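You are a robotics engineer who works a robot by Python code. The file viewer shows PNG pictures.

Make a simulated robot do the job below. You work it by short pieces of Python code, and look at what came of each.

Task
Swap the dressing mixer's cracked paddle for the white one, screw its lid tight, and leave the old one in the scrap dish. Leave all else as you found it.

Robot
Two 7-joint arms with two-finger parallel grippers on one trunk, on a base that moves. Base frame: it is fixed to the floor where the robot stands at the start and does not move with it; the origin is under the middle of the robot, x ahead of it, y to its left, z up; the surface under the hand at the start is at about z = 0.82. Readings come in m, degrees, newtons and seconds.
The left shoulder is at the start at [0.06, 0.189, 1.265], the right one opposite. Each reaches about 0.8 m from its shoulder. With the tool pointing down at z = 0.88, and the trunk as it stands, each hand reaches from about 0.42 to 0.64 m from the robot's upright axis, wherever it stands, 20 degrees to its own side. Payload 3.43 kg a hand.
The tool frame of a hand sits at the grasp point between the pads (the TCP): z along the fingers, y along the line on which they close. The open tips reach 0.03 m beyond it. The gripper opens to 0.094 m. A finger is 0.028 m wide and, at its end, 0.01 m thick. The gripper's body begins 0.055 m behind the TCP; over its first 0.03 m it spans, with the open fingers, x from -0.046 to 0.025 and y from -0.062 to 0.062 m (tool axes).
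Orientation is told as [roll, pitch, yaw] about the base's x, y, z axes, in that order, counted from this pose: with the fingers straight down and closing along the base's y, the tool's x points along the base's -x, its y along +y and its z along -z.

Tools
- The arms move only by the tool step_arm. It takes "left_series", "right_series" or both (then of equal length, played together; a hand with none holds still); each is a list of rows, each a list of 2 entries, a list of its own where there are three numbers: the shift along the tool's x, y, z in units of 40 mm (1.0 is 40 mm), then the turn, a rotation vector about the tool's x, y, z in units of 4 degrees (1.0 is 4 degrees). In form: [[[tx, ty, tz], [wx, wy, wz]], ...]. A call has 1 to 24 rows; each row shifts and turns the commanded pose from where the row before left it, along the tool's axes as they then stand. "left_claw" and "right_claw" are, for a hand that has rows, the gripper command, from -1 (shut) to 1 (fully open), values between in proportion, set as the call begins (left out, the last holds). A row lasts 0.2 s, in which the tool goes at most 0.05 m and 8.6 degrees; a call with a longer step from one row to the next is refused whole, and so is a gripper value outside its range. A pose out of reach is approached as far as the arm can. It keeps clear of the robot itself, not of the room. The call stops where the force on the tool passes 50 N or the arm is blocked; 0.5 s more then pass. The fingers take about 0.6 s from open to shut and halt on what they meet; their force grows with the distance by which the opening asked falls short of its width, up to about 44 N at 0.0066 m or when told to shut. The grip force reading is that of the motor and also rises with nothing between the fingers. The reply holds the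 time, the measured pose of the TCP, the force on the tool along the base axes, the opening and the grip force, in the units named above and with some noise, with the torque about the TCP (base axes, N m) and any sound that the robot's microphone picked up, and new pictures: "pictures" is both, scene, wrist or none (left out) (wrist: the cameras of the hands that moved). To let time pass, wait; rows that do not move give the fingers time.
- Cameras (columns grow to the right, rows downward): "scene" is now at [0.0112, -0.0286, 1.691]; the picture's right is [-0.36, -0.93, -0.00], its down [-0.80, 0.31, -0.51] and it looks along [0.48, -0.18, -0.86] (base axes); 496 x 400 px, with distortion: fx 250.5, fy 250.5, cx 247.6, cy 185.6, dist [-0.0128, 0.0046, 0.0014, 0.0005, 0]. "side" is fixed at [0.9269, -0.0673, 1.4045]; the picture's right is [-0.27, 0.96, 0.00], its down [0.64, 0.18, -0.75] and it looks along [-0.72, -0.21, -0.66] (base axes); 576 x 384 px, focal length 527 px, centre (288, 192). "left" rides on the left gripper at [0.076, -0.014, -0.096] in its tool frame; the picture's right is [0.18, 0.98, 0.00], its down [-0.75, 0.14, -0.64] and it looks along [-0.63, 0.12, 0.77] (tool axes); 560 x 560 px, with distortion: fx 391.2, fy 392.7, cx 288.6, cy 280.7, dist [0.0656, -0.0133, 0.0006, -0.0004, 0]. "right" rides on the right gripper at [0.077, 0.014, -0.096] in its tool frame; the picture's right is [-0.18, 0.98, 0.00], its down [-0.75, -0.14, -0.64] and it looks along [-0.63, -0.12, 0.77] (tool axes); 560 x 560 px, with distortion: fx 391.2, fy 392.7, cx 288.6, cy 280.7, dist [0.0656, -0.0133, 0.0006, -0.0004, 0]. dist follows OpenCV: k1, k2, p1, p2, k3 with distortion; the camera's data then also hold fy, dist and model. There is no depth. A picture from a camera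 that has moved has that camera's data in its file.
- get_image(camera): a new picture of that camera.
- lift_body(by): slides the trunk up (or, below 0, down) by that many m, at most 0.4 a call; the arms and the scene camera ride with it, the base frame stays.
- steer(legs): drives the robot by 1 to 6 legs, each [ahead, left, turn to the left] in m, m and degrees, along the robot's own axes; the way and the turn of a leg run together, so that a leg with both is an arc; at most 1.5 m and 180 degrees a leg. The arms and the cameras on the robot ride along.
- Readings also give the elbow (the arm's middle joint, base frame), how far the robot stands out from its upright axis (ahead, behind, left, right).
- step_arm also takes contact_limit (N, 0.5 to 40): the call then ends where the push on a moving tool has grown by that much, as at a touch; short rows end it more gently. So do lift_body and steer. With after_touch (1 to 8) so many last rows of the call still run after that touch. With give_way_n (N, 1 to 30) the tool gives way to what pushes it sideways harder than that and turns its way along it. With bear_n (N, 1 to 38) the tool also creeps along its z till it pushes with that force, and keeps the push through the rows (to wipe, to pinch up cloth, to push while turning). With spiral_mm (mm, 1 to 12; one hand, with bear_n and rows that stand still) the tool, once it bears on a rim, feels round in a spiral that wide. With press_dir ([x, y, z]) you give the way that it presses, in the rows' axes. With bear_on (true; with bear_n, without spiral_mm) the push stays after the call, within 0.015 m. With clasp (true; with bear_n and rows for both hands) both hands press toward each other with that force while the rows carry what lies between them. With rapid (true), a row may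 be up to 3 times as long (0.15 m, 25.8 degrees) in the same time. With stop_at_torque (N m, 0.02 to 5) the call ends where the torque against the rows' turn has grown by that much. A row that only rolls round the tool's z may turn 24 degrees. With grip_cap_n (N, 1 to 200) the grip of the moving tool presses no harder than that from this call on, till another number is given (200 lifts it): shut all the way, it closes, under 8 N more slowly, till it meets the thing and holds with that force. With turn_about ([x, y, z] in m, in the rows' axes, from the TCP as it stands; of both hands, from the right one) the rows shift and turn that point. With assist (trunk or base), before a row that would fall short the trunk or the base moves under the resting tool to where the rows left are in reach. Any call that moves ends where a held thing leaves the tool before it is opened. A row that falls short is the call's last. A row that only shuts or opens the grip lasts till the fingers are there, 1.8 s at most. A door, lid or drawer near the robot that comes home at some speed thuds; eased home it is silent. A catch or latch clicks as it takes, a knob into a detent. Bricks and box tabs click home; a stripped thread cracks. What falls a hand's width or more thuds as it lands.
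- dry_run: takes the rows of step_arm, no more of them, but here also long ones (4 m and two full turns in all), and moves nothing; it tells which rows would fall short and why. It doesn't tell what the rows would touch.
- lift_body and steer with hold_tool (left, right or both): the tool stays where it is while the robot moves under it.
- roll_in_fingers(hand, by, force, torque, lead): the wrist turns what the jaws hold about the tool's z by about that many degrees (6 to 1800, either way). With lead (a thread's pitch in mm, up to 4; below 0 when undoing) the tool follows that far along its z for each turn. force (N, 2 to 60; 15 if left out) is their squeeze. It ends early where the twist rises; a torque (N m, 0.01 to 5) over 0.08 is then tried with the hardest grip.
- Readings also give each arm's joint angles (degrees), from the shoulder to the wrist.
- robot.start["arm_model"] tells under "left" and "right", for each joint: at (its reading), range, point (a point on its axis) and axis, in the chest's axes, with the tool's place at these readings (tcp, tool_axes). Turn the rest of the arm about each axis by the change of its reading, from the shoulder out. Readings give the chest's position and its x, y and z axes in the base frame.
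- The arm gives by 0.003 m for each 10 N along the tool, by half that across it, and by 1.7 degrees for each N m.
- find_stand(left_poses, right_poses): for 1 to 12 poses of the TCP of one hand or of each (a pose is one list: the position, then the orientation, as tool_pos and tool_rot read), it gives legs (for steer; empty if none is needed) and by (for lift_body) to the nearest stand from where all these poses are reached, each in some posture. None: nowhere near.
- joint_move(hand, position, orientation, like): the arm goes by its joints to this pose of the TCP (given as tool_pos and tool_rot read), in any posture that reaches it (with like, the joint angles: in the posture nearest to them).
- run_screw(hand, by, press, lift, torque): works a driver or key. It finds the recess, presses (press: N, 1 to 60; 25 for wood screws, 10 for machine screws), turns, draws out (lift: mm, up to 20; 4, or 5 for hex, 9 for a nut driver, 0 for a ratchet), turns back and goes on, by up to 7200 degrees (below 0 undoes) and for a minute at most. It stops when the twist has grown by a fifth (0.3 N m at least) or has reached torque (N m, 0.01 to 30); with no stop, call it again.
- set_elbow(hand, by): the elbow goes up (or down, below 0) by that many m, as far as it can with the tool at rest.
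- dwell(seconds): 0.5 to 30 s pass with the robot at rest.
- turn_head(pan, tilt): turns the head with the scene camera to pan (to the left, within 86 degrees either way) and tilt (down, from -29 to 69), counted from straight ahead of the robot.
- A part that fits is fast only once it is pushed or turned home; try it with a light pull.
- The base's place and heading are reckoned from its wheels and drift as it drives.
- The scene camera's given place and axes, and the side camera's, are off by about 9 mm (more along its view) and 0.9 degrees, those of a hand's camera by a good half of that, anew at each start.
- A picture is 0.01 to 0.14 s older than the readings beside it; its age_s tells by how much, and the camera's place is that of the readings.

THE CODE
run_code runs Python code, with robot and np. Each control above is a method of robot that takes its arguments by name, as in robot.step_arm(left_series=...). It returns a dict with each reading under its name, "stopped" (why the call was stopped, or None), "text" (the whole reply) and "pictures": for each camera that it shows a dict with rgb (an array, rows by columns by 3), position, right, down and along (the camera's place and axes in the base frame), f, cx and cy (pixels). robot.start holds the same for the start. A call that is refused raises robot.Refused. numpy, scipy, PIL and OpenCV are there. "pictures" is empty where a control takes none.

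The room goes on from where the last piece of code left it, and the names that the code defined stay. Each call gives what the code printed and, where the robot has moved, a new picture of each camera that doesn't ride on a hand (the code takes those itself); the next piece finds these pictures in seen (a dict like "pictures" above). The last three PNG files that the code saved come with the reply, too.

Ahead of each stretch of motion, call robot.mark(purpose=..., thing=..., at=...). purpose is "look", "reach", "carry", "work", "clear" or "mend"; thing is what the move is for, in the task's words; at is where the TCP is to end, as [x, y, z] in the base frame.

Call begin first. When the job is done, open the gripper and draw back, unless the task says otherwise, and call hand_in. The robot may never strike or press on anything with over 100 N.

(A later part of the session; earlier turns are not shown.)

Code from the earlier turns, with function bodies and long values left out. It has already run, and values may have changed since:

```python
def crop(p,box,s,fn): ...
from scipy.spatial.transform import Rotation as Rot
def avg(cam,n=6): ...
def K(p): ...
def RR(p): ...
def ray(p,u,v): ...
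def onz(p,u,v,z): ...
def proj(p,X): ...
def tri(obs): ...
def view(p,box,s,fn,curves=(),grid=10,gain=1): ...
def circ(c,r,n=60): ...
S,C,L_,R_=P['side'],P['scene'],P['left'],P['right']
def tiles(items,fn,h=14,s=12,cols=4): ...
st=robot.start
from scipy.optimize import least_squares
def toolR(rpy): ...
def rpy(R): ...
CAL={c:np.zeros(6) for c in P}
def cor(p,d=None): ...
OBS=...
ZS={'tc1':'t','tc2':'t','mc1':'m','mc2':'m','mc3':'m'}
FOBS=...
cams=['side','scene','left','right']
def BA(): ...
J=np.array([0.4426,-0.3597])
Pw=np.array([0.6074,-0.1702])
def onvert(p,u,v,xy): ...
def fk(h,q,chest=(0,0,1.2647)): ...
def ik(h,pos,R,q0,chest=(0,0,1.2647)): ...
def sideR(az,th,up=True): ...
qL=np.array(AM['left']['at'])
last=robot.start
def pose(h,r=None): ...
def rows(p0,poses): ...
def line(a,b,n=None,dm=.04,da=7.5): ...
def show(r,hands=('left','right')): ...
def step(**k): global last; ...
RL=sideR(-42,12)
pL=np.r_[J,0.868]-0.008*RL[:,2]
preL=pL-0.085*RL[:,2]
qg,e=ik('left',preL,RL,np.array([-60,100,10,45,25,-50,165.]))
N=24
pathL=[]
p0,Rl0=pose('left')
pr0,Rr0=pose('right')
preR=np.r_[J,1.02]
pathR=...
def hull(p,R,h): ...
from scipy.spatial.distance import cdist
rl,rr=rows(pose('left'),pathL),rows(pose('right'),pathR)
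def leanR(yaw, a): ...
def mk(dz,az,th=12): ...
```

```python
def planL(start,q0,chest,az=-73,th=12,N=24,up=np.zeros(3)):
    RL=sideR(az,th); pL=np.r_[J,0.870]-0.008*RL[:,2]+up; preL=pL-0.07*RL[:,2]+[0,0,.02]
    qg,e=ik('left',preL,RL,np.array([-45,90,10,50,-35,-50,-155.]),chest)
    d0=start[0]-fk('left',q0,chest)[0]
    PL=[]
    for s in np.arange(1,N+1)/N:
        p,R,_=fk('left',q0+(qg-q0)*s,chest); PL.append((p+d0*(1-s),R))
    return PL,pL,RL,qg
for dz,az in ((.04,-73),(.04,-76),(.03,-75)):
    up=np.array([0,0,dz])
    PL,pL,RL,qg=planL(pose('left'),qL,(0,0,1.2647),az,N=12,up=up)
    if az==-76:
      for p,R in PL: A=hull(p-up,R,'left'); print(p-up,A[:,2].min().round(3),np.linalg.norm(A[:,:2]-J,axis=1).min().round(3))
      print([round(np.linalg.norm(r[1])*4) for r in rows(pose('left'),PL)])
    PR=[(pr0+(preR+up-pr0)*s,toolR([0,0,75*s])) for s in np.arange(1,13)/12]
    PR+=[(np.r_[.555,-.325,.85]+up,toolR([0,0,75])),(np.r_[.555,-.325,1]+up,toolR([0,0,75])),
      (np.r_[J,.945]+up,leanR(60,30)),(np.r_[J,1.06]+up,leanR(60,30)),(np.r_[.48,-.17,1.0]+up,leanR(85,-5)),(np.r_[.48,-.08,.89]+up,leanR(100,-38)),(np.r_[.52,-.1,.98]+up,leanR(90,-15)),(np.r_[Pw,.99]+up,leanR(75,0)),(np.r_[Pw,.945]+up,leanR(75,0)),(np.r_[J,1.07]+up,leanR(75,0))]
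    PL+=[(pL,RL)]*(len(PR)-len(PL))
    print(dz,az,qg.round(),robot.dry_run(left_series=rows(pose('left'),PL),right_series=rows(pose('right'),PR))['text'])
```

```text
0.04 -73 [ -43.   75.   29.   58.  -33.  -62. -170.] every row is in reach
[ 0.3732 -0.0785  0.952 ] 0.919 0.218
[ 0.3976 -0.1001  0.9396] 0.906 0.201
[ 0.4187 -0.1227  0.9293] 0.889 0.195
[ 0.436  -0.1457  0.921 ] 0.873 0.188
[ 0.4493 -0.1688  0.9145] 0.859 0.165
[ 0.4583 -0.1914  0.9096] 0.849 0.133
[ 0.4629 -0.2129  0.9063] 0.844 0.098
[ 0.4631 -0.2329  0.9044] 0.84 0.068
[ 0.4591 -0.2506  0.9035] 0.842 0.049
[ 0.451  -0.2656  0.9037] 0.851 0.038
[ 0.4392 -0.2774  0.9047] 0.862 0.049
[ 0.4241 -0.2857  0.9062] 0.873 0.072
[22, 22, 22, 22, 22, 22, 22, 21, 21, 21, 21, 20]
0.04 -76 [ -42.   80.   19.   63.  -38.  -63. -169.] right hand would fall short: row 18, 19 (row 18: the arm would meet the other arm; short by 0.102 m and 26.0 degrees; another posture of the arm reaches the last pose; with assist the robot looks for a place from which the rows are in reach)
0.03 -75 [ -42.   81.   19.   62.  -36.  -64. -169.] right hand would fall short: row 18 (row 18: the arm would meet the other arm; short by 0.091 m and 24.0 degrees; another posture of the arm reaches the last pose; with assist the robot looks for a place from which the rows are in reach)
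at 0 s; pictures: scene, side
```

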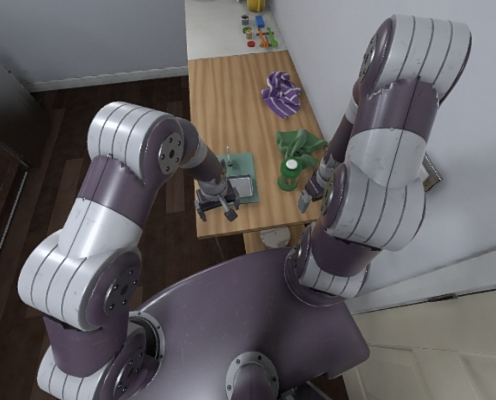

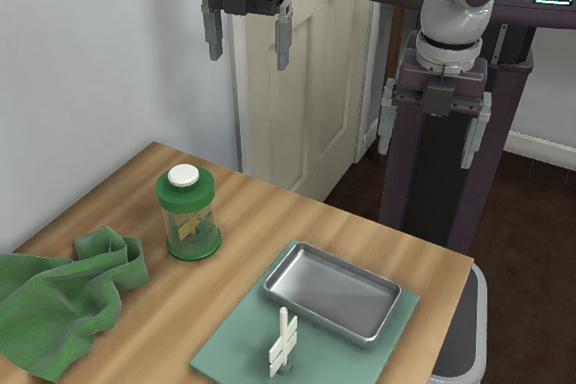

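```python
def planL(start,q0,chest,az=-42,th=12,N=24,up=np.zeros(3),hump=0.):
    RL=sideR(az,th); pL=np.r_[J,0.869]-0.008*RL[:,2]+up; preL=pL-0.065*RL[:,2]+[0,0,.01]
    qg,e=ik('left',preL,RL,np.array([-60,80,20,60,25,-50,165.]),chest)
    PL=[(start[0]+(preL-start[0])*s+[0,0,hump*np.sin(np.pi*s)],fk('left',q0+(qg-q0)*s,chest)[1]) for s in np.arange(1,N+1)/N]
    PL[-1]=(preL,RL)
    return PL,pL,RL,qg
for dz,az in ((.1,-42),(.11,-41),(.12,-41)):
    up=np.array([0,0,dz])
    PL,pL,RL,qg=planL(pose('left'),qL,(0,0,1.2647),az,N=10,up=up)
    PR=[(pr0+(preR+up-pr0)*s,toolR([0,0,75*s])) for s in np.arange(1,11)/10]
    PR+=[(np.r_[.55,-.325,.85]+up,toolR([0,0,75])),(np.r_[.55,-.325,.94]+up,toolR([0,0,75])),(np.r_[.5,-.34,1.0]+up,toolR([0,0,75])),
      (np.r_[J,.945]+up,leanR(35,35)),(np.r_[J,1.065]+up,leanR(35,35)),(np.r_[.48,-.2,1.0]+up,leanR(75,0)),(np.r_[.48,-.08,.885]+up,leanR(100,-33)),(np.r_[.52,-.1,.98]+up,leanR(60,0)),(np.r_[Pw,.99]+up,leanR(15,20)),(np.r_[Pw,.945]+up,leanR(15,20)),(np.r_[.53,-.26,1.06]+up,leanR(15,20)),(np.r_[J,1.07]+up,leanR(20,20)),(np.r_[J,.94]+up,leanR(20,20))]
    PL+=[(pL,RL)]*(len(PR)-len(PL))
    print(dz,az,qg.round(),robot.dry_run(left_series=rows(pose('left'),PL),right_series=rows(pose('right'),PR))['text'])
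```

```text
0.1 -42 [-64.  56.  52.  49.  26. -57. 170.] left hand would fall short: row 11 (row 11: the arm would meet the robot's body; short by 0.007 m and 0.0 degrees; another posture of the arm reaches the last pose; with assist the robot looks for a place from which the rows are in reach)
0.11 -41 [-64.  56.  46.  56.  27. -58. 170.] every row is in reach
0.12 -41 [-64.  55.  46.  58.  27. -58. 170.] every row is in reach
at 0 s; pictures: scene, side
```

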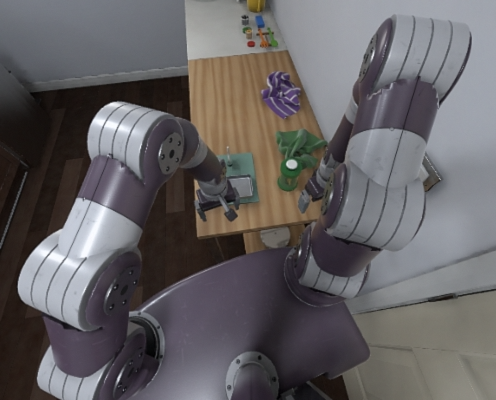

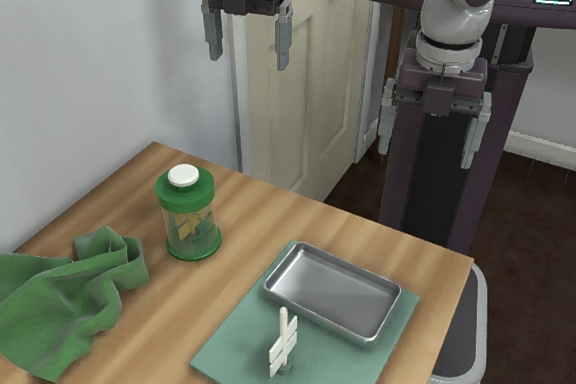

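```python
robot.mark(purpose='reach',thing='dressing mixer',at=[0.437,-0.355,0.87])
last=robot.lift_body(by=-0.115); show(last)
ch=np.array(last['chest position'])
N=24
PL,pL,RL,qg=planL(pose('left'),np.array(last['left_joint angles']),ch,-41,N=N,hump=.025)
pr0,_=pose('right'); preR=np.r_[J,1.015]
PR=[(pr0+(preR-pr0)*np.array([1-(1-s)**1.6,1-(1-s)**2,1-(1-s)**4]),toolR([0,0,-184*s])) for s in np.arange(1,N+1)/N]
for k in range(1,N,2):
    A,B=hull(*PL[k],'left'),hull(*PR[k],'right'); print(k,PL[k][0],'minz',A[:,2].min().round(3),'gap',cdist(A,B).min().round(3),'jar',np.linalg.norm(A[:,:2]-J,axis=1).min().round(3),PR[k][0],'wall',((B[:,:2]-[0.229,-0.5366])@[0.21,0.978]).min().round(3))
rl,rr=rows(pose('left'),PL),rows(pose('right'),PR)
print(robot.dry_run(left_series=rl,right_series=rr)['text'])
```

```text
t 1.9 stopped: None
left tool_pos=[0.3461, -0.0566, 0.8915] tool_rot=[0.1, 0.1, 0.0] ft_force=[0.6, 0.2, -0.6] moment=[-0.01, 0.03, -0.02] opening=0.0941 grasp_force=0.0 joint angles=[-40.8, 35.5, 21.7, 101.2, 0.0, 21.6, 40.8]
right tool_pos=[0.2462, -0.3332, 0.9338] tool_rot=[0.1, 0.1, 0.0] ft_force=[-0.2, -0.6, -0.2] moment=[0.04, -0.01, 0.02] opening=0.094 grasp_force=0.0 joint angles=[37.6, 8.9, 33.2, 128.8, 0.0, 9.3, -37.6]
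chest [0.0013, -0.0007, 1.1501]
1 [ 0.3497 -0.078   0.8982] minz 0.862 gap 0.15 jar 0.236 [ 0.2717 -0.3374  0.9577] wall 0.139
3 [ 0.3532 -0.0993  0.9044] minz 0.862 gap 0.118 jar 0.213 [ 0.2959 -0.3413  0.9758] wall 0.132
5 [ 0.3568 -0.1207  0.9098] minz 0.862 gap 0.084 jar 0.189 [ 0.3187 -0.3448  0.9893] wall 0.129
7 [ 0.3603 -0.142   0.914 ] minz 0.861 gap 0.078 jar 0.169 [ 0.3399 -0.3479  0.999 ] wall 0.132
9 [ 0.3639 -0.1634  0.9168] minz 0.86 gap 0.074 jar 0.152 [ 0.3597 -0.3507  1.0056] wall 0.141
11 [ 0.3674 -0.1847  0.9178] minz 0.858 gap 0.09 jar 0.138 [ 0.3778 -0.3531  1.0099] wall 0.155
13 [ 0.371  -0.2061  0.9172] minz 0.857 gap 0.07 jar 0.126 [ 0.3942 -0.3551  1.0126] wall 0.161
15 [ 0.3745 -0.2274  0.9149] minz 0.857 gap 0.063 jar 0.116 [ 0.4087 -0.3568  1.014 ] wall 0.149
17 [ 0.3781 -0.2488  0.9112] minz 0.859 gap 0.07 jar 0.106 [ 0.4212 -0.358   1.0147] wall 0.141
19 [ 0.3816 -0.2701  0.9062] minz 0.862 gap 0.073 jar 0.089 [ 0.4314 -0.359   1.0149] wall 0.139
21 [ 0.3852 -0.2915  0.9004] minz 0.863 gap 0.073 jar 0.075 [ 0.4389 -0.3595  1.015 ] wall 0.142
23 [ 0.3887 -0.3129  0.8942] minz 0.861 gap 0.082 jar 0.069 [ 0.4426 -0.3597  1.015 ] wall 0.15
every row is in reach
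at 2 s; pictures: scene, side
```

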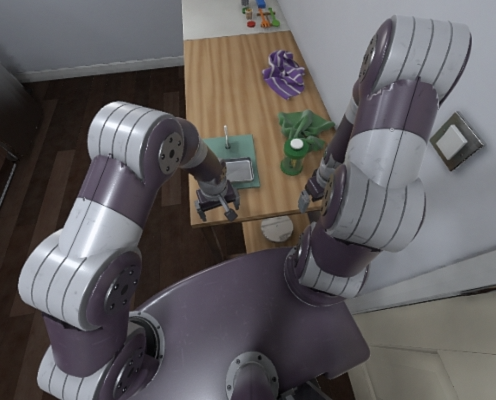

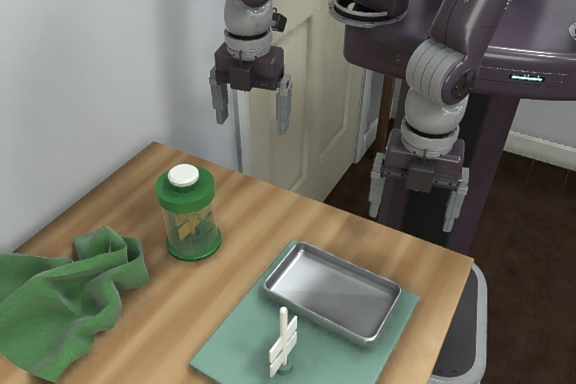

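```python
def snap(c,n=4):
    p=avg(c,n); p['cam']=c; return p
P1={c:snap(c) for c in cams}; st1=last
robot.mark(purpose='reach',thing='dressing mixer (jar and lid)',at=[float(v) for v in preR])
step(left_series=rl,right_series=rr,left_claw=1,right_claw=1)
P2={c:snap(c) for c in cams}; st2=last
def jarcurves(J=J): return [circ([*J,0.9327],0.039),circ([*J,0.9145],0.039),circ([*J,0.824],0.041),circ([*J,0.948],0.02,30),circ([*J,0.839],0.0115,20)]
view(cor(P2['left']),(0,0,560,560),2,'a.png',jarcurves(),grid=40)
view(cor(P2['right']),(0,0,560,560),2,'b.png',jarcurves(),grid=40)
```

```text
t 7.9 stopped: None
left tool_pos=[0.3874, -0.3134, 0.8968] tool_rot=[-0.1, 78.0, 138.8] ft_force=[-1.2, -0.6, 0.4] moment=[0.0, -0.03, 0.03] opening=0.0941 grasp_force=0.0 joint angles=[-64.6, 45.8, 77.7, 22.2, 32.0, -47.4, 162.2]
right tool_pos=[0.4411, -0.3571, 1.016] tool_rot=[-0.2, 0.0, 175.7] ft_force=[0.3, 0.1, -0.6] moment=[0.01, -0.02, 0.0] opening=0.094 grasp_force=0.1 joint angles=[23.8, 30.2, 6.4, 99.2, 0.1, 44.0, 160.3]
left joints allow a turn about the tool's z of [340.0, -10.0]
right joints allow a turn about the tool's z of [10.0, -330.0]
chest [0.0009, -0.0022, 1.1471]
at 8 s; pictures: scene, side, a.png, b.png
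```

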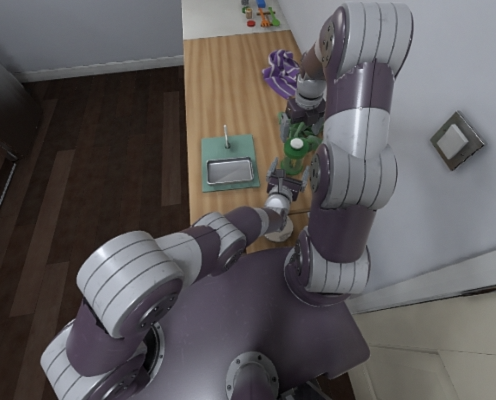

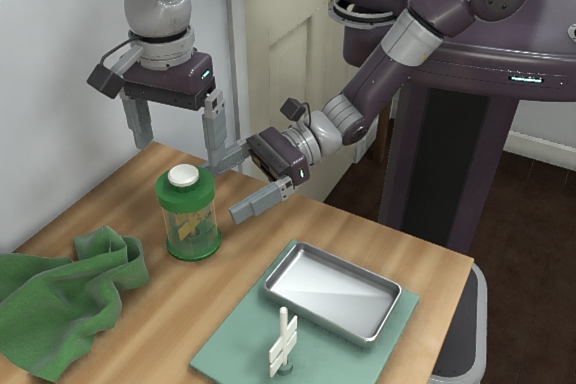

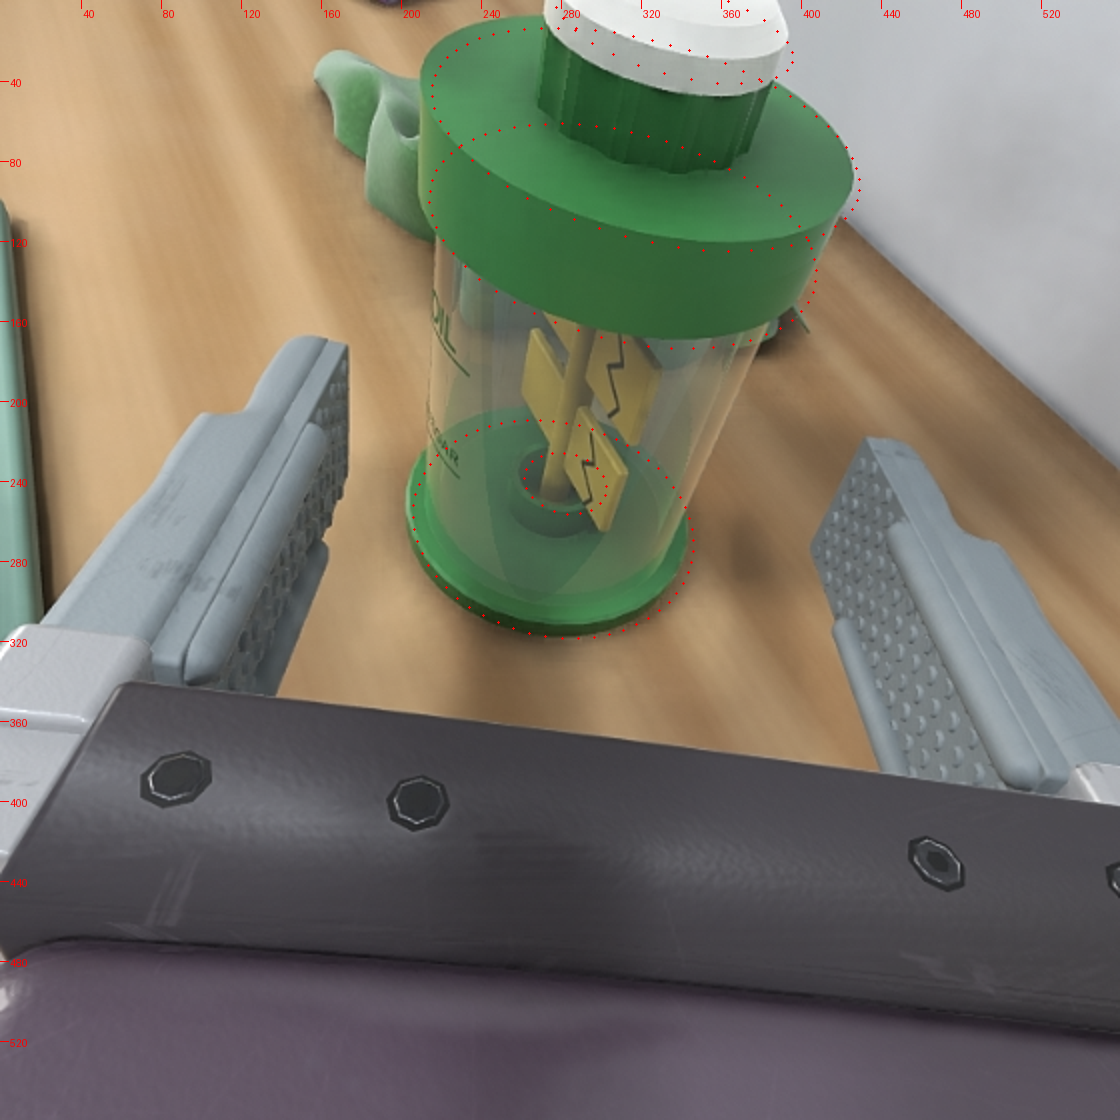

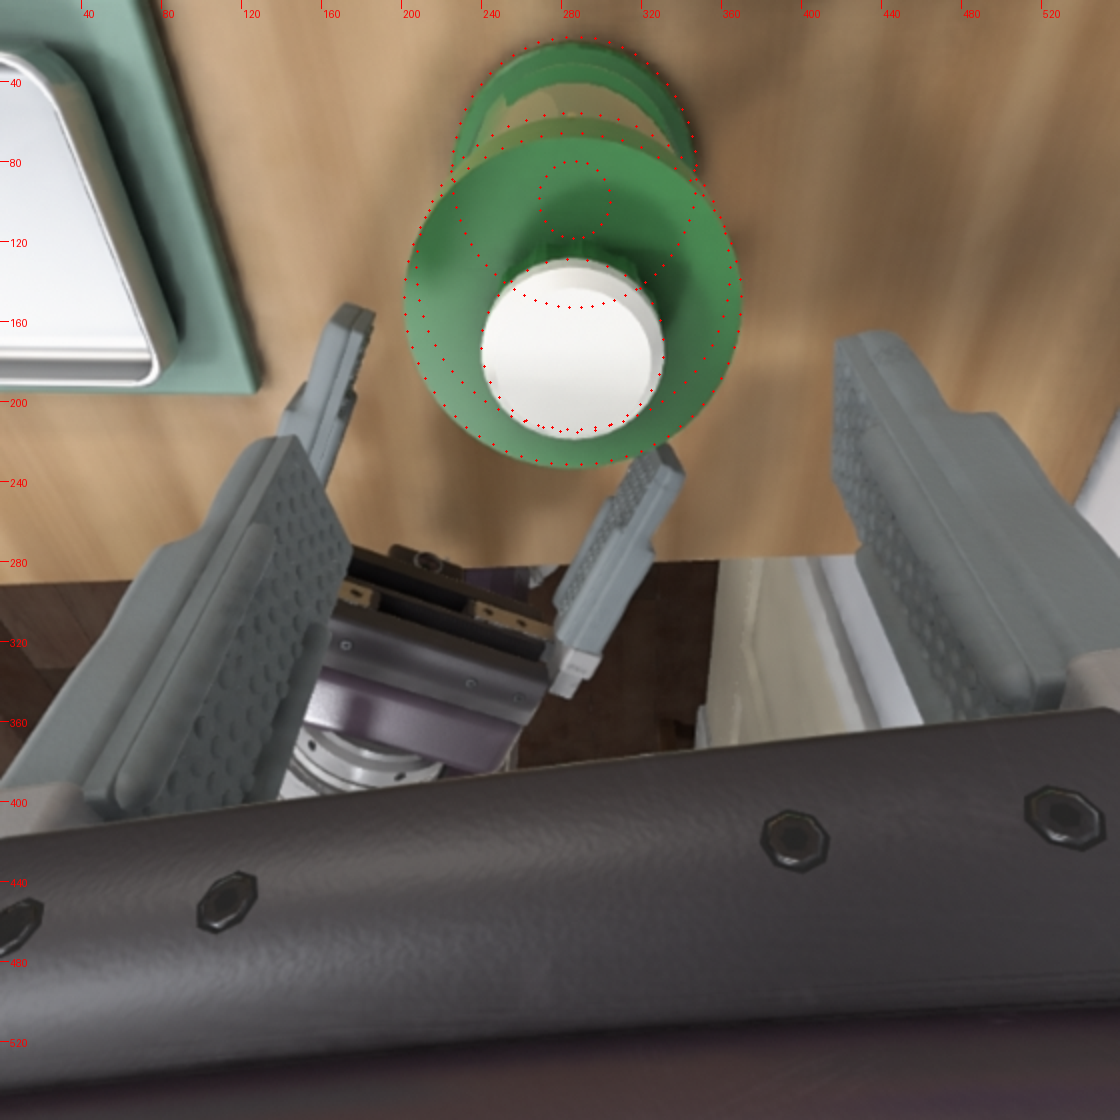

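```python
def px(L,s=2,o=(0,0)): return [(x/s-.5+o[0],y/s-.5+o[1]) for x,y in L]
COBS=[('lid',P2['left'],px([(420,75),(720,241),(800,229),(854,178),(780,84),(540,16),(470,27)])),
('lid',P2['right'],px([(404,305),(572,136),(741,302),(572,468)])),
('lid',R_,px([(460,685),(773,885),(133,885)],7,(235,240))),
('lid',S,px([(151,320),(400,488),(742,270),(600,117)],10,(140,155))),
('lidb',P2['left'],px([(436,236),(540,310),(680,340),(775,322)])),
('lidb',P2['right'],px([(572,116)])),('lidb',R_,px([(450,571)],7,(235,240))),('lidb',S,px([(420,583)],10,(140,155))),
('foot',P2['left'],px([(560,635)])),('foot',P2['right'],px([(572,40)])),('foot',R_,px([(435,96)],7,(235,240))),('foot',S,px([(510,1067)],10,(140,155))),
('base',P2['left'],px([(405,497),(688,537),(505,407)])),('base',P2['right'],px([(455,160),(695,160)]))]
OBS['mc1'].append((P2['right'],127.3,196))
def BA2():
    names=list(OBS)
    x0=np.r_[np.concatenate([CAL[c] for c in cams]),0.013,0.047,0.03,0.82,0.826,.039,.041,.9145,np.concatenate([tri([(cor(p),u,v) for p,u,v in OBS[n]])[0] for n in names])]
    def res(x,verb=False):
        D={c:x[6*i:6*i+6] for i,c in enumerate(cams)}; r=[]
        for c in cams:
            k=1 if c in('side','scene') else .55
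            r+=list(D[c][:3]/(np.array([.005,.005,.008])*k))+list(D[c][3:]/(np.radians(.55)*k))
        w,hy,tz,zt,zm,rl_,rb,zb=x[24:32]
        r+=[(w-.013)/.001,(hy-.047)/.0005,(tz-.03)/.001,(zt-.82)/.004]
        X={n:x[32+3*i:35+3*i] for i,n in enumerate(names)}
        for n in names:
            for p,u,v in OBS[n]:
                e=proj(cor(p,D[p['cam']]),X[n])[0]-[u,v]; r+=list(e/.7)
                if verb: print(n,p['cam'],e.round(1),X[n])
            if n in ZS: r.append((X[n][2]-(zt if ZS[n]=='t' else zm))/.0004)
        for n in ['knob','base','sock']: r+=list((X[n][:2]-X['lid'][:2])/.0003)
        for p,h,sx,sy,o,u,v in FOBS:
            Y=np.array(st[h+'_tool_pos'])+toolR(st[h+'_tool_rot'])@[sx*w,sy*(hy+o),tz]
            e=proj(cor(p,D[p['cam']]),Y)[0]-[u,v]; r+=list(e/(1.2 if p['cam'] in('left','right') else .6))
        for n,p,L in COBS:
            z,rad={'lid':(X['lid'][2],rl_),'lidb':(zb,rl_),'foot':(zt+.001,rb),'base':(X['base'][2],rb)}[n]
            q=cor(p,D[p['cam']]); E=[]
            for u,v in L:
                Y=onz(q,u,v,z); E.append((np.linalg.norm(Y[:2]-X['lid'][:2])-rad)/np.linalg.norm(Y-q['position'])*q['f'])
            r+=E
            if verb: print(n,p['cam'],np.round(E,1))
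        return np.array(r)
    s=least_squares(res,x0,x_scale=.01); res(s.x,True)
    for i,c in enumerate(cams): CAL[c]=s.x[6*i:6*i+6]; print(c,CAL[c][:3],np.degrees(CAL[c][3:]))
    print(s.x[24:32])
    return {n:s.x[32+3*i:35+3*i] for i,n in enumerate(names)}
X=BA2()
```

```text
tc1 side [ 0.1 -0.1] [0.3571 0.0431 0.8215]
tc1 scene [-0.4 -0.4] [0.3571 0.0431 0.8215]
tc1 left [-0.1 -0.1] [0.3571 0.0431 0.8215]
tc2 side [-0.1 -0.7] [ 0.229  -0.537   0.8214]
tc2 right [0.1 0.1] [ 0.229  -0.537   0.8214]
mc1 side [0.3 0.7] [ 0.4031 -0.2175  0.8293]
mc1 scene [-0.1  0. ] [ 0.4031 -0.2175  0.8293]
mc1 left [-0.3 -0.1] [ 0.4031 -0.2175  0.8293]
mc1 right [-0.1  0.2] [ 0.4031 -0.2175  0.8293]
mc2 side [-0.1 -0. ] [ 0.4555 -0.0257  0.8293]
mc2 left [0.1 0. ] [ 0.4555 -0.0257  0.8293]
mc3 side [-0.1 -0. ] [ 0.6344 -0.2793  0.8293]
mc3 scene [-0.2  0.1] [ 0.6344 -0.2793  0.8293]
knob side [-0.  -0.1] [ 0.4432 -0.3588  0.9524]
knob scene [0.  0.3] [ 0.4432 -0.3588  0.9524]
lid side [ 0.4 -0.7] [ 0.4432 -0.3588  0.9343]
lid scene [ 0.  -0.1] [ 0.4432 -0.3588  0.9343]
lid right [ 0.  -0.2] [ 0.4432 -0.3588  0.9343]
base side [ 0.3 -0.6] [ 0.443  -0.3588  0.8273]
base scene [0.  0.5] [ 0.443  -0.3588  0.8273]
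base right [0.3 1.6] [ 0.443  -0.3588  0.8273]
sock side [0.2 0.5] [ 0.4431 -0.3589  0.8403]
sock right [0.3 0.4] [ 0.4431 -0.3589  0.8403]
ptop side [-0. -0.] [ 0.6082 -0.1693  0.9434]
ptop scene [-0.2  0.1] [ 0.6082 -0.1693  0.9434]
lid left [ 1.   0.1 -1.1 -0.  -0.8  0.  -0.1]
lid right [-1.2 -0.5  0.9  1. ]
lid right [-0.3  0.2  0.4]
lid side [ 0.   0.3 -0.1  0.6]
lidb left [ 1.  -0.4 -0.2  1.3]
lidb right [-0.7]
lidb right [-0.7]
lidb side [-0.8]
foot left [-0.4]
foot right [-0.7]
foot right [0.]
foot side [-0.3]
base left [ 1.5 -1.   1.9]
base right [-1.6  0.1]
side [-0.0038  0.0024  0.0103] [-0.0546  0.2982  0.5578]
scene [ 0.001   0.0013 -0.0013] [ 0.5314  0.2623 -0.4443]
left [-0.0049 -0.0003 -0.0056] [ 0.1741 -0.0824  0.0549]
right [ 0.0013 -0.0007 -0.001 ] [0.3851 0.0166 0.0187]
[0.0136 0.048  0.0284 0.8215 0.8293 0.0394 0.0411 0.9159]
at 8 s; pictures: none, as the robot has not moved
```

```python
J=np.array([0.4431,-0.3588]); ZT=0.8215
pL=np.r_[J,0.871]-0.008*RL[:,2]; gR=np.r_[J,0.9465]
robot.mark(purpose='reach',thing='dressing mixer (jar and lid)',at=[float(v) for v in gR])
rl=rows(pose('left'),line(pose('left'),(pL,RL),5)); rr=rows(pose('right'),line(pose('right'),(gR,toolR([0,0,-184])),5))
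print(robot.dry_run(left_series=rl,right_series=rr)['text'])
step(left_series=rl,right_series=rr)
def jarcurves(J=J): return [circ([*J,0.9343],0.0394),circ([*J,0.916],0.0394),circ([*J,0.827],0.041),circ([*J,0.8403],0.0115,20)]
P3={c:snap(c,2) for c in cams}
view(cor(P3['left']),(0,0,560,560),1.5,'a.png',jarcurves(),grid=40)
view(cor(P3['right']),(0,0,560,560),1.5,'b.png',jarcurves(),grid=40)
view(cor(P3['side']),(80,60,380,300),4,'c.png',grid=40)
```

```text
every row is in reach
t 9.4 stopped: None
left tool_pos=[0.4375, -0.3523, 0.8709] tool_rot=[-0.2, 78.0, 138.7] ft_force=[-0.2, -0.2, -0.8] moment=[0.0, 0.01, 0.01] opening=0.0941 grasp_force=0.0 joint angles=[-61.1, 67.3, 56.7, 13.6, 31.8, -39.6, 158.7]
right tool_pos=[0.4439, -0.3603, 0.9484] tool_rot=[0.1, 0.0, 176.1] ft_force=[-0.1, 0.8, -0.6] moment=[-0.02, -0.02, 0.0] opening=0.094 grasp_force=0.1 joint angles=[23.7, 36.9, 10.7, 97.9, -0.4, 34.4, 160.5]
left joints allow a turn about the tool's z of [340.0, 0.0]
right joints allow a turn about the tool's z of [10.0, -330.0]
chest [0.001, -0.0023, 1.1471]
at 9 s; pictures: scene, side, a.png, b.png, c.png
```

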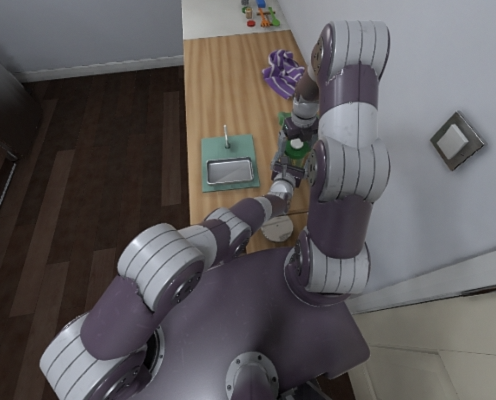

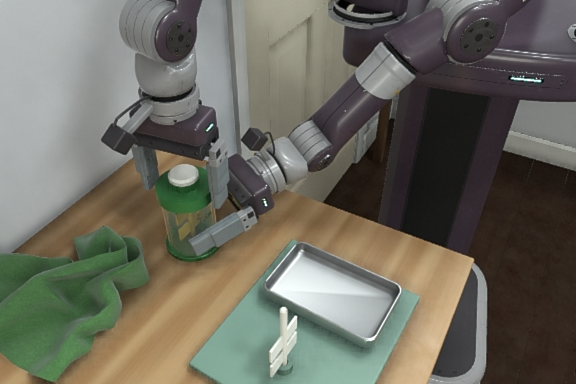

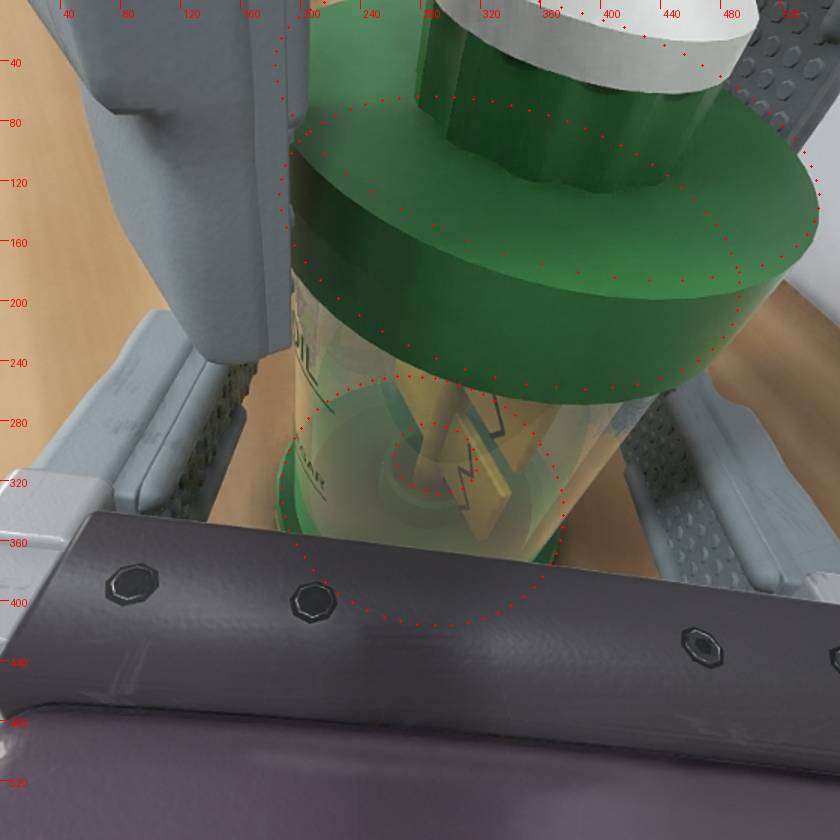

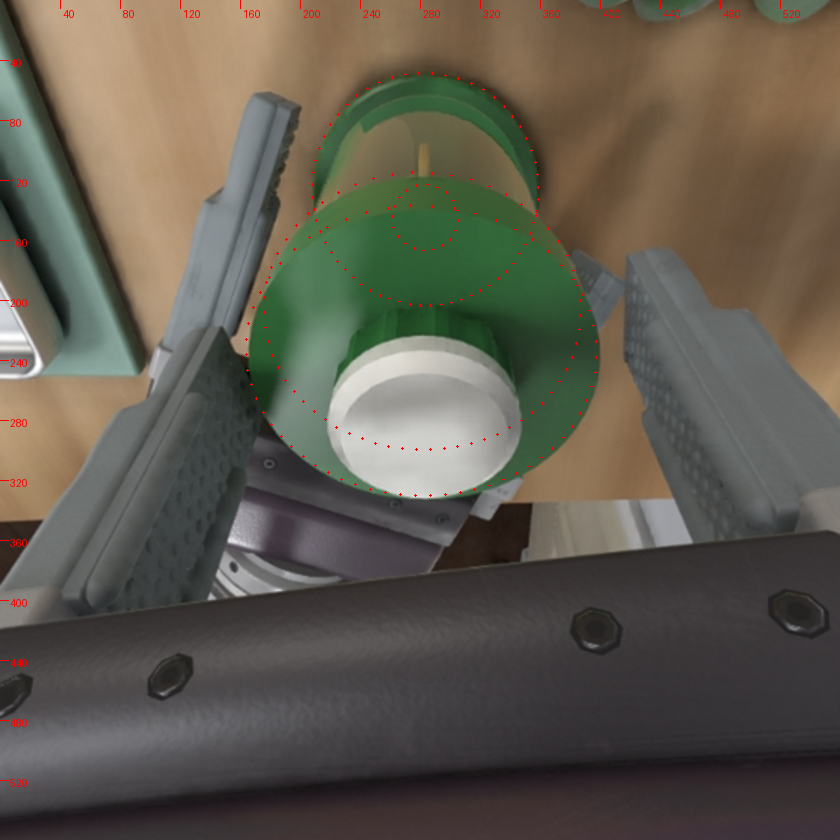

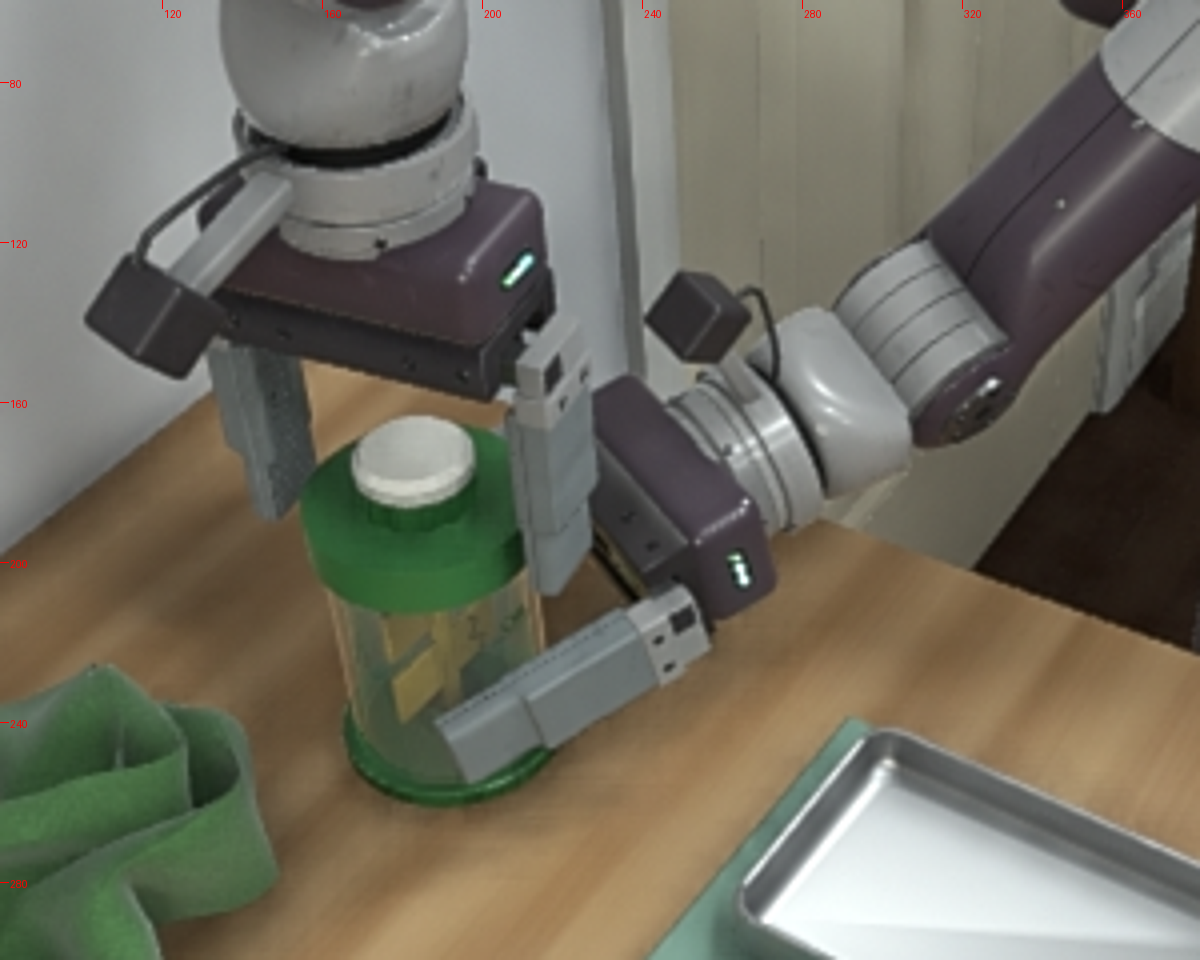

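```python
Z=[[0,0,0],[0,0,0]]
robot.mark(purpose='reach',thing='dressing mixer (jar and lid)',at=[float(v) for v in gR])
rr=rows(pose('right'),[(gR,pose('right')[1])])
step(left_series=[Z]*3,right_series=rr+[Z]*2,left_claw=-1)
step(right_series=[Z]*3,right_claw=-1)
P4={c:snap(c,2) for c in cams}; st4=last
view(cor(P4['left']),(0,0,560,560),1.5,'a.png',jarcurves(),grid=40)
view(cor(P4['right']),(0,0,560,560),1.5,'b.png',jarcurves(),grid=40)
```

```text
t 10.4 stopped: None
left tool_pos=[0.4381, -0.3541, 0.8716] tool_rot=[-0.3, 77.9, 138.6] ft_force=[1.3, -1.6, 1.0] moment=[-0.05, -0.04, 0.0] opening=0.0752 grasp_force=44.3 joint angles=[-61.2, 67.3, 56.6, 13.7, 31.9, -39.5, 158.6]
right tool_pos=[0.4426, -0.3591, 0.9449] tool_rot=[0.0, -0.1, 176.1] ft_force=[0.2, -0.4, 0.3] moment=[0.01, 0.01, -0.01] opening=0.094 grasp_force=0.0 joint angles=[23.7, 36.9, 11.0, 98.2, -0.4, 33.8, 160.5]
left_mean force [1.17, -1.44, 0.52]
right_mean force [0.04, 0.18, -0.09]
left joints allow a turn about the tool's z of [340.0, 0.0]
right joints allow a turn about the tool's z of [10.0, -330.0]
chest [0.0014, -0.0027, 1.1471]
t 11.6 stopped: None
left tool_pos=[0.438, -0.3538, 0.8717] tool_rot=[-0.1, 78.0, 138.8] ft_force=[2.0, -0.5, 1.9] moment=[-0.04, 0.04, -0.03] opening=0.0752 grasp_force=43.2 joint angles=[-61.1, 67.2, 56.8, 13.7, 31.8, -39.4, 158.7]
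right tool_pos=[0.4428, -0.3588, 0.9448] tool_rot=[0.1, -0.1, 176.1] ft_force=[-1.8, -0.9, 0.9] moment=[-0.05, 0.04, -0.01] opening=0.0773 grasp_force=44.2 joint angles=[23.6, 36.9, 11.0, 98.1, -0.5, 33.9, 160.7]
left_mean force [1.61, -1.11, 1.56]
right_mean force [-0.61, -0.69, 0.33]
right joints allow a turn about the tool's z of [10.0, -330.0]
chest [0.002, -0.0031, 1.1487]
at 12 s; pictures: scene, side, a.png, b.png
```

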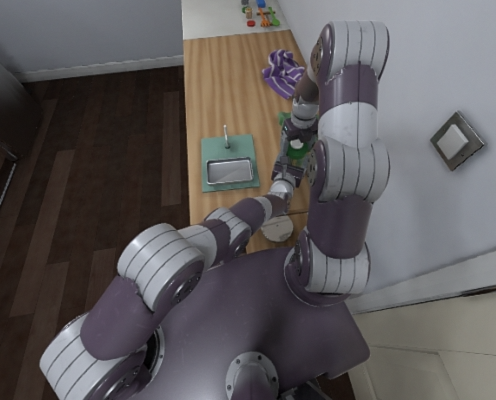

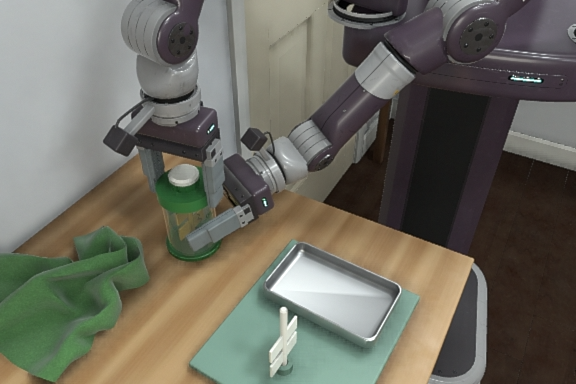

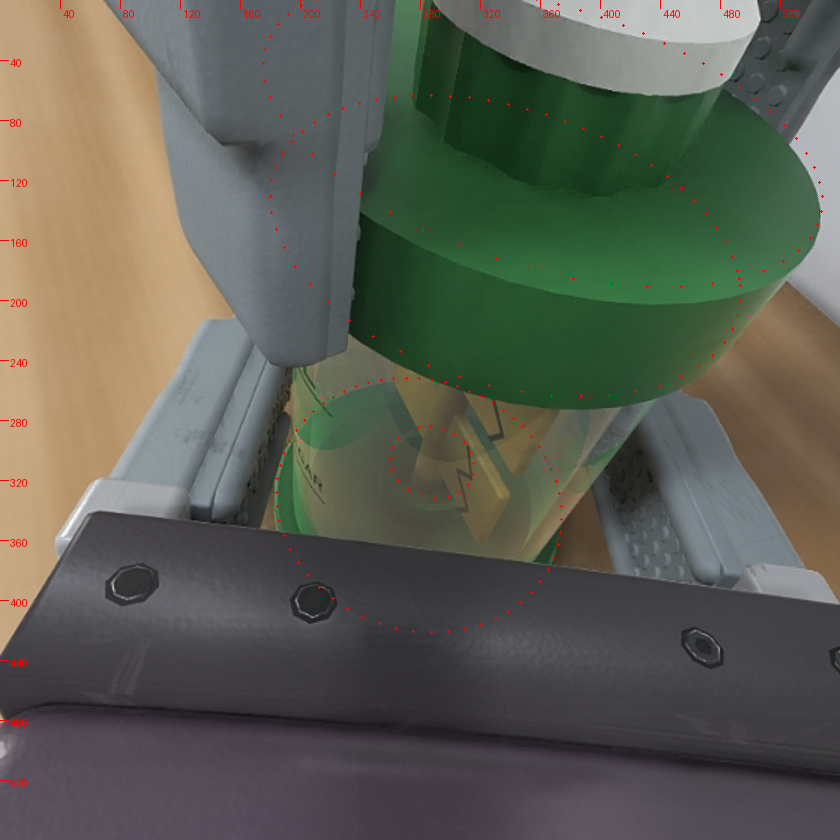

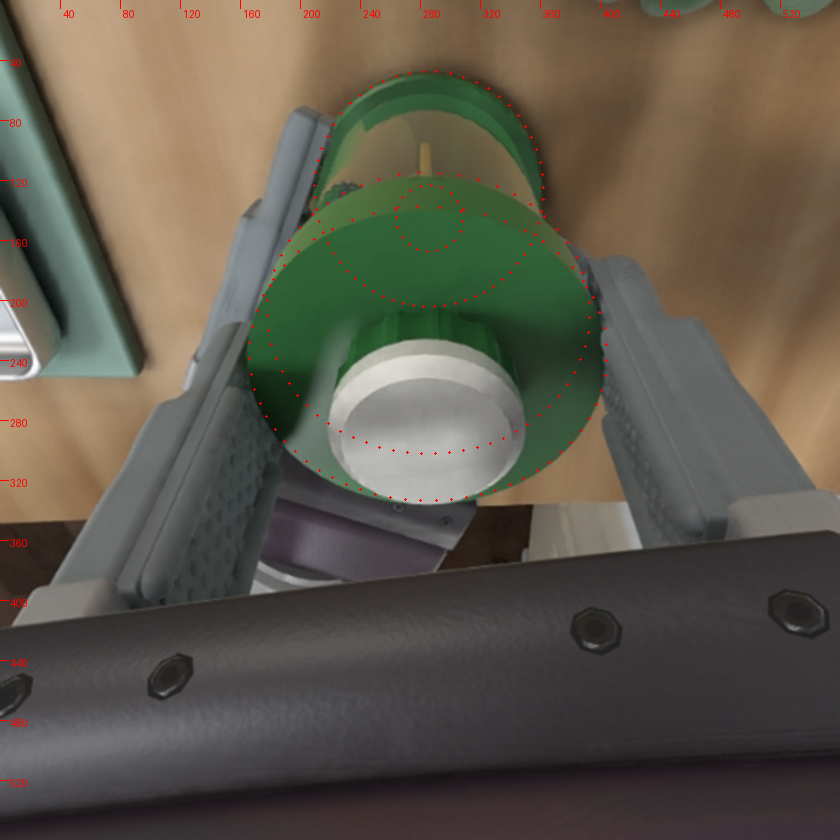

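```python
def look(cur=(),s=1.5):
    Q={c:snap(c,2) for c in cams}
    view(cor(Q['left']),(0,0,560,560),s,'a.png',cur,grid=40)
    view(cor(Q['right']),(0,0,560,560),s,'b.png',cur,grid=40)
    return Q
robot.mark(purpose='work',thing='lid',at=[0.443,-0.359,0.948])
step(right_series=[[[0,0,-0.0035*a/360/.04],[0,0,-a/4]] for a in [4,8,12,16,16,16,16,16,16]])
Q=look(jarcurves())
```

```text
t 13.8 stopped: None
left tool_pos=[0.438, -0.3537, 0.8717] tool_rot=[-0.2, 77.8, 139.0] ft_force=[1.9, -2.2, 2.5] moment=[0.01, 0.0, 0.09] opening=0.0752 grasp_force=43.9 joint angles=[-61.2, 67.3, 56.6, 13.8, 32.2, -39.4, 158.4]
right tool_pos=[0.4428, -0.358, 0.9457] tool_rot=[0.0, -0.1, -64.0] ft_force=[-1.1, 1.9, -1.6] moment=[0.18, -0.09, -0.08] opening=0.0773 grasp_force=43.8 joint angles=[23.7, 35.8, 12.7, 97.3, -0.2, 34.0, 40.3]
right joints allow a turn about the tool's z of [130.0, -210.0]
chest [0.0021, -0.0026, 1.1487]
at 14 s; pictures: scene, side, a.png, b.png
```

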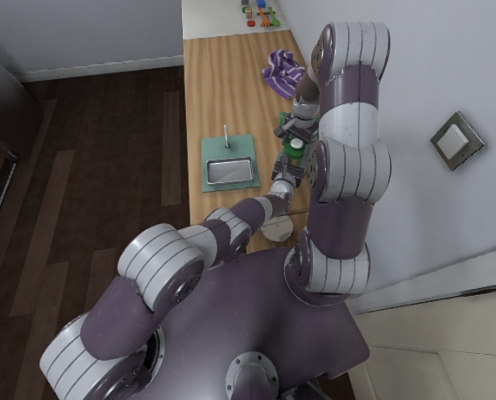

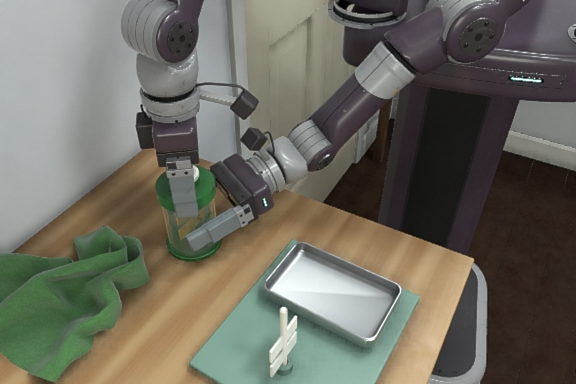

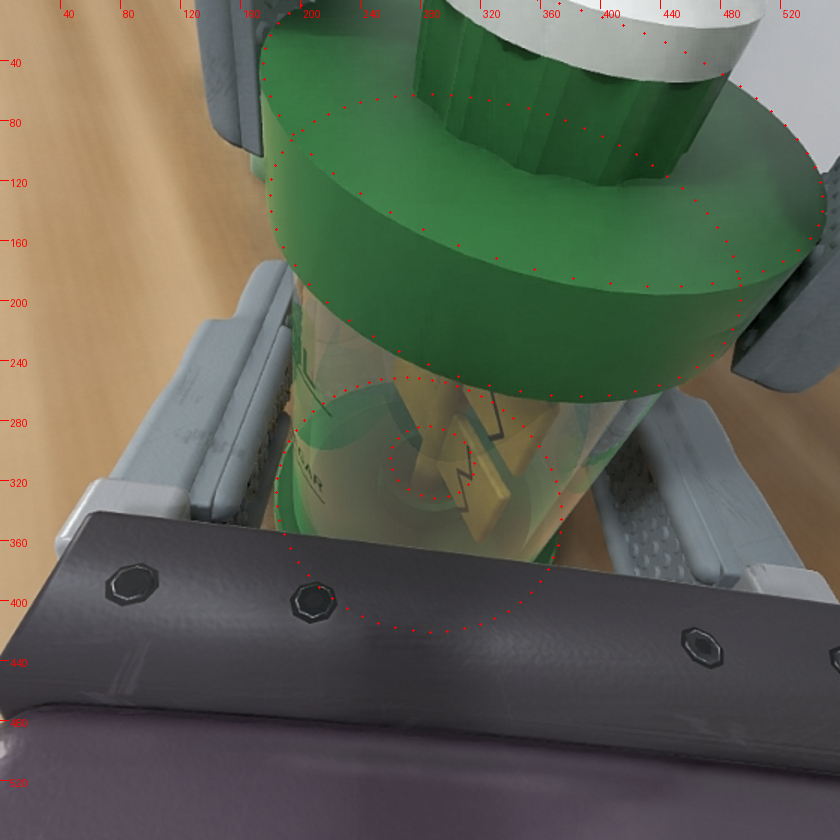

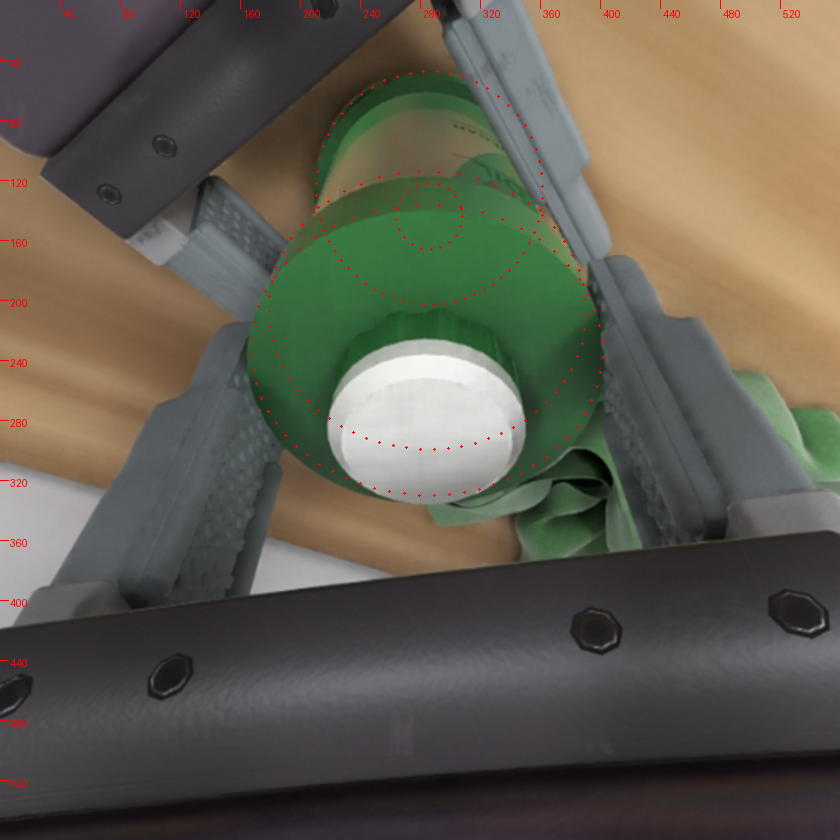

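```python
robot.mark(purpose='work',thing='lid',at=[0.443,-0.359,0.949])
step(right_series=[[[0,0,-0.0045*a/360/.04],[0,0,-a/4]] for a in [12]+[18]*10+[12]])
Q=look(jarcurves())
```

```text
t 16.7 stopped: None
left tool_pos=[0.4378, -0.3539, 0.8717] tool_rot=[-0.7, 77.7, 138.3] ft_force=[0.6, -2.2, 1.4] moment=[0.06, -0.04, 0.03] opening=0.0752 grasp_force=44.2 joint angles=[-61.2, 67.1, 56.7, 13.9, 32.1, -39.3, 158.4]
right tool_pos=[0.4421, -0.3593, 0.948] tool_rot=[0.1, -0.1, 140.4] ft_force=[-0.1, 2.6, -1.7] moment=[0.07, 0.07, -0.01] opening=0.0773 grasp_force=43.8 joint angles=[23.8, 34.5, 14.8, 95.7, -0.1, 35.0, -164.1]
right joints allow a turn about the tool's z of [330.0, -10.0]
chest [0.0021, -0.0029, 1.1487]
at 17 s; pictures: scene, side, a.png, b.png
```

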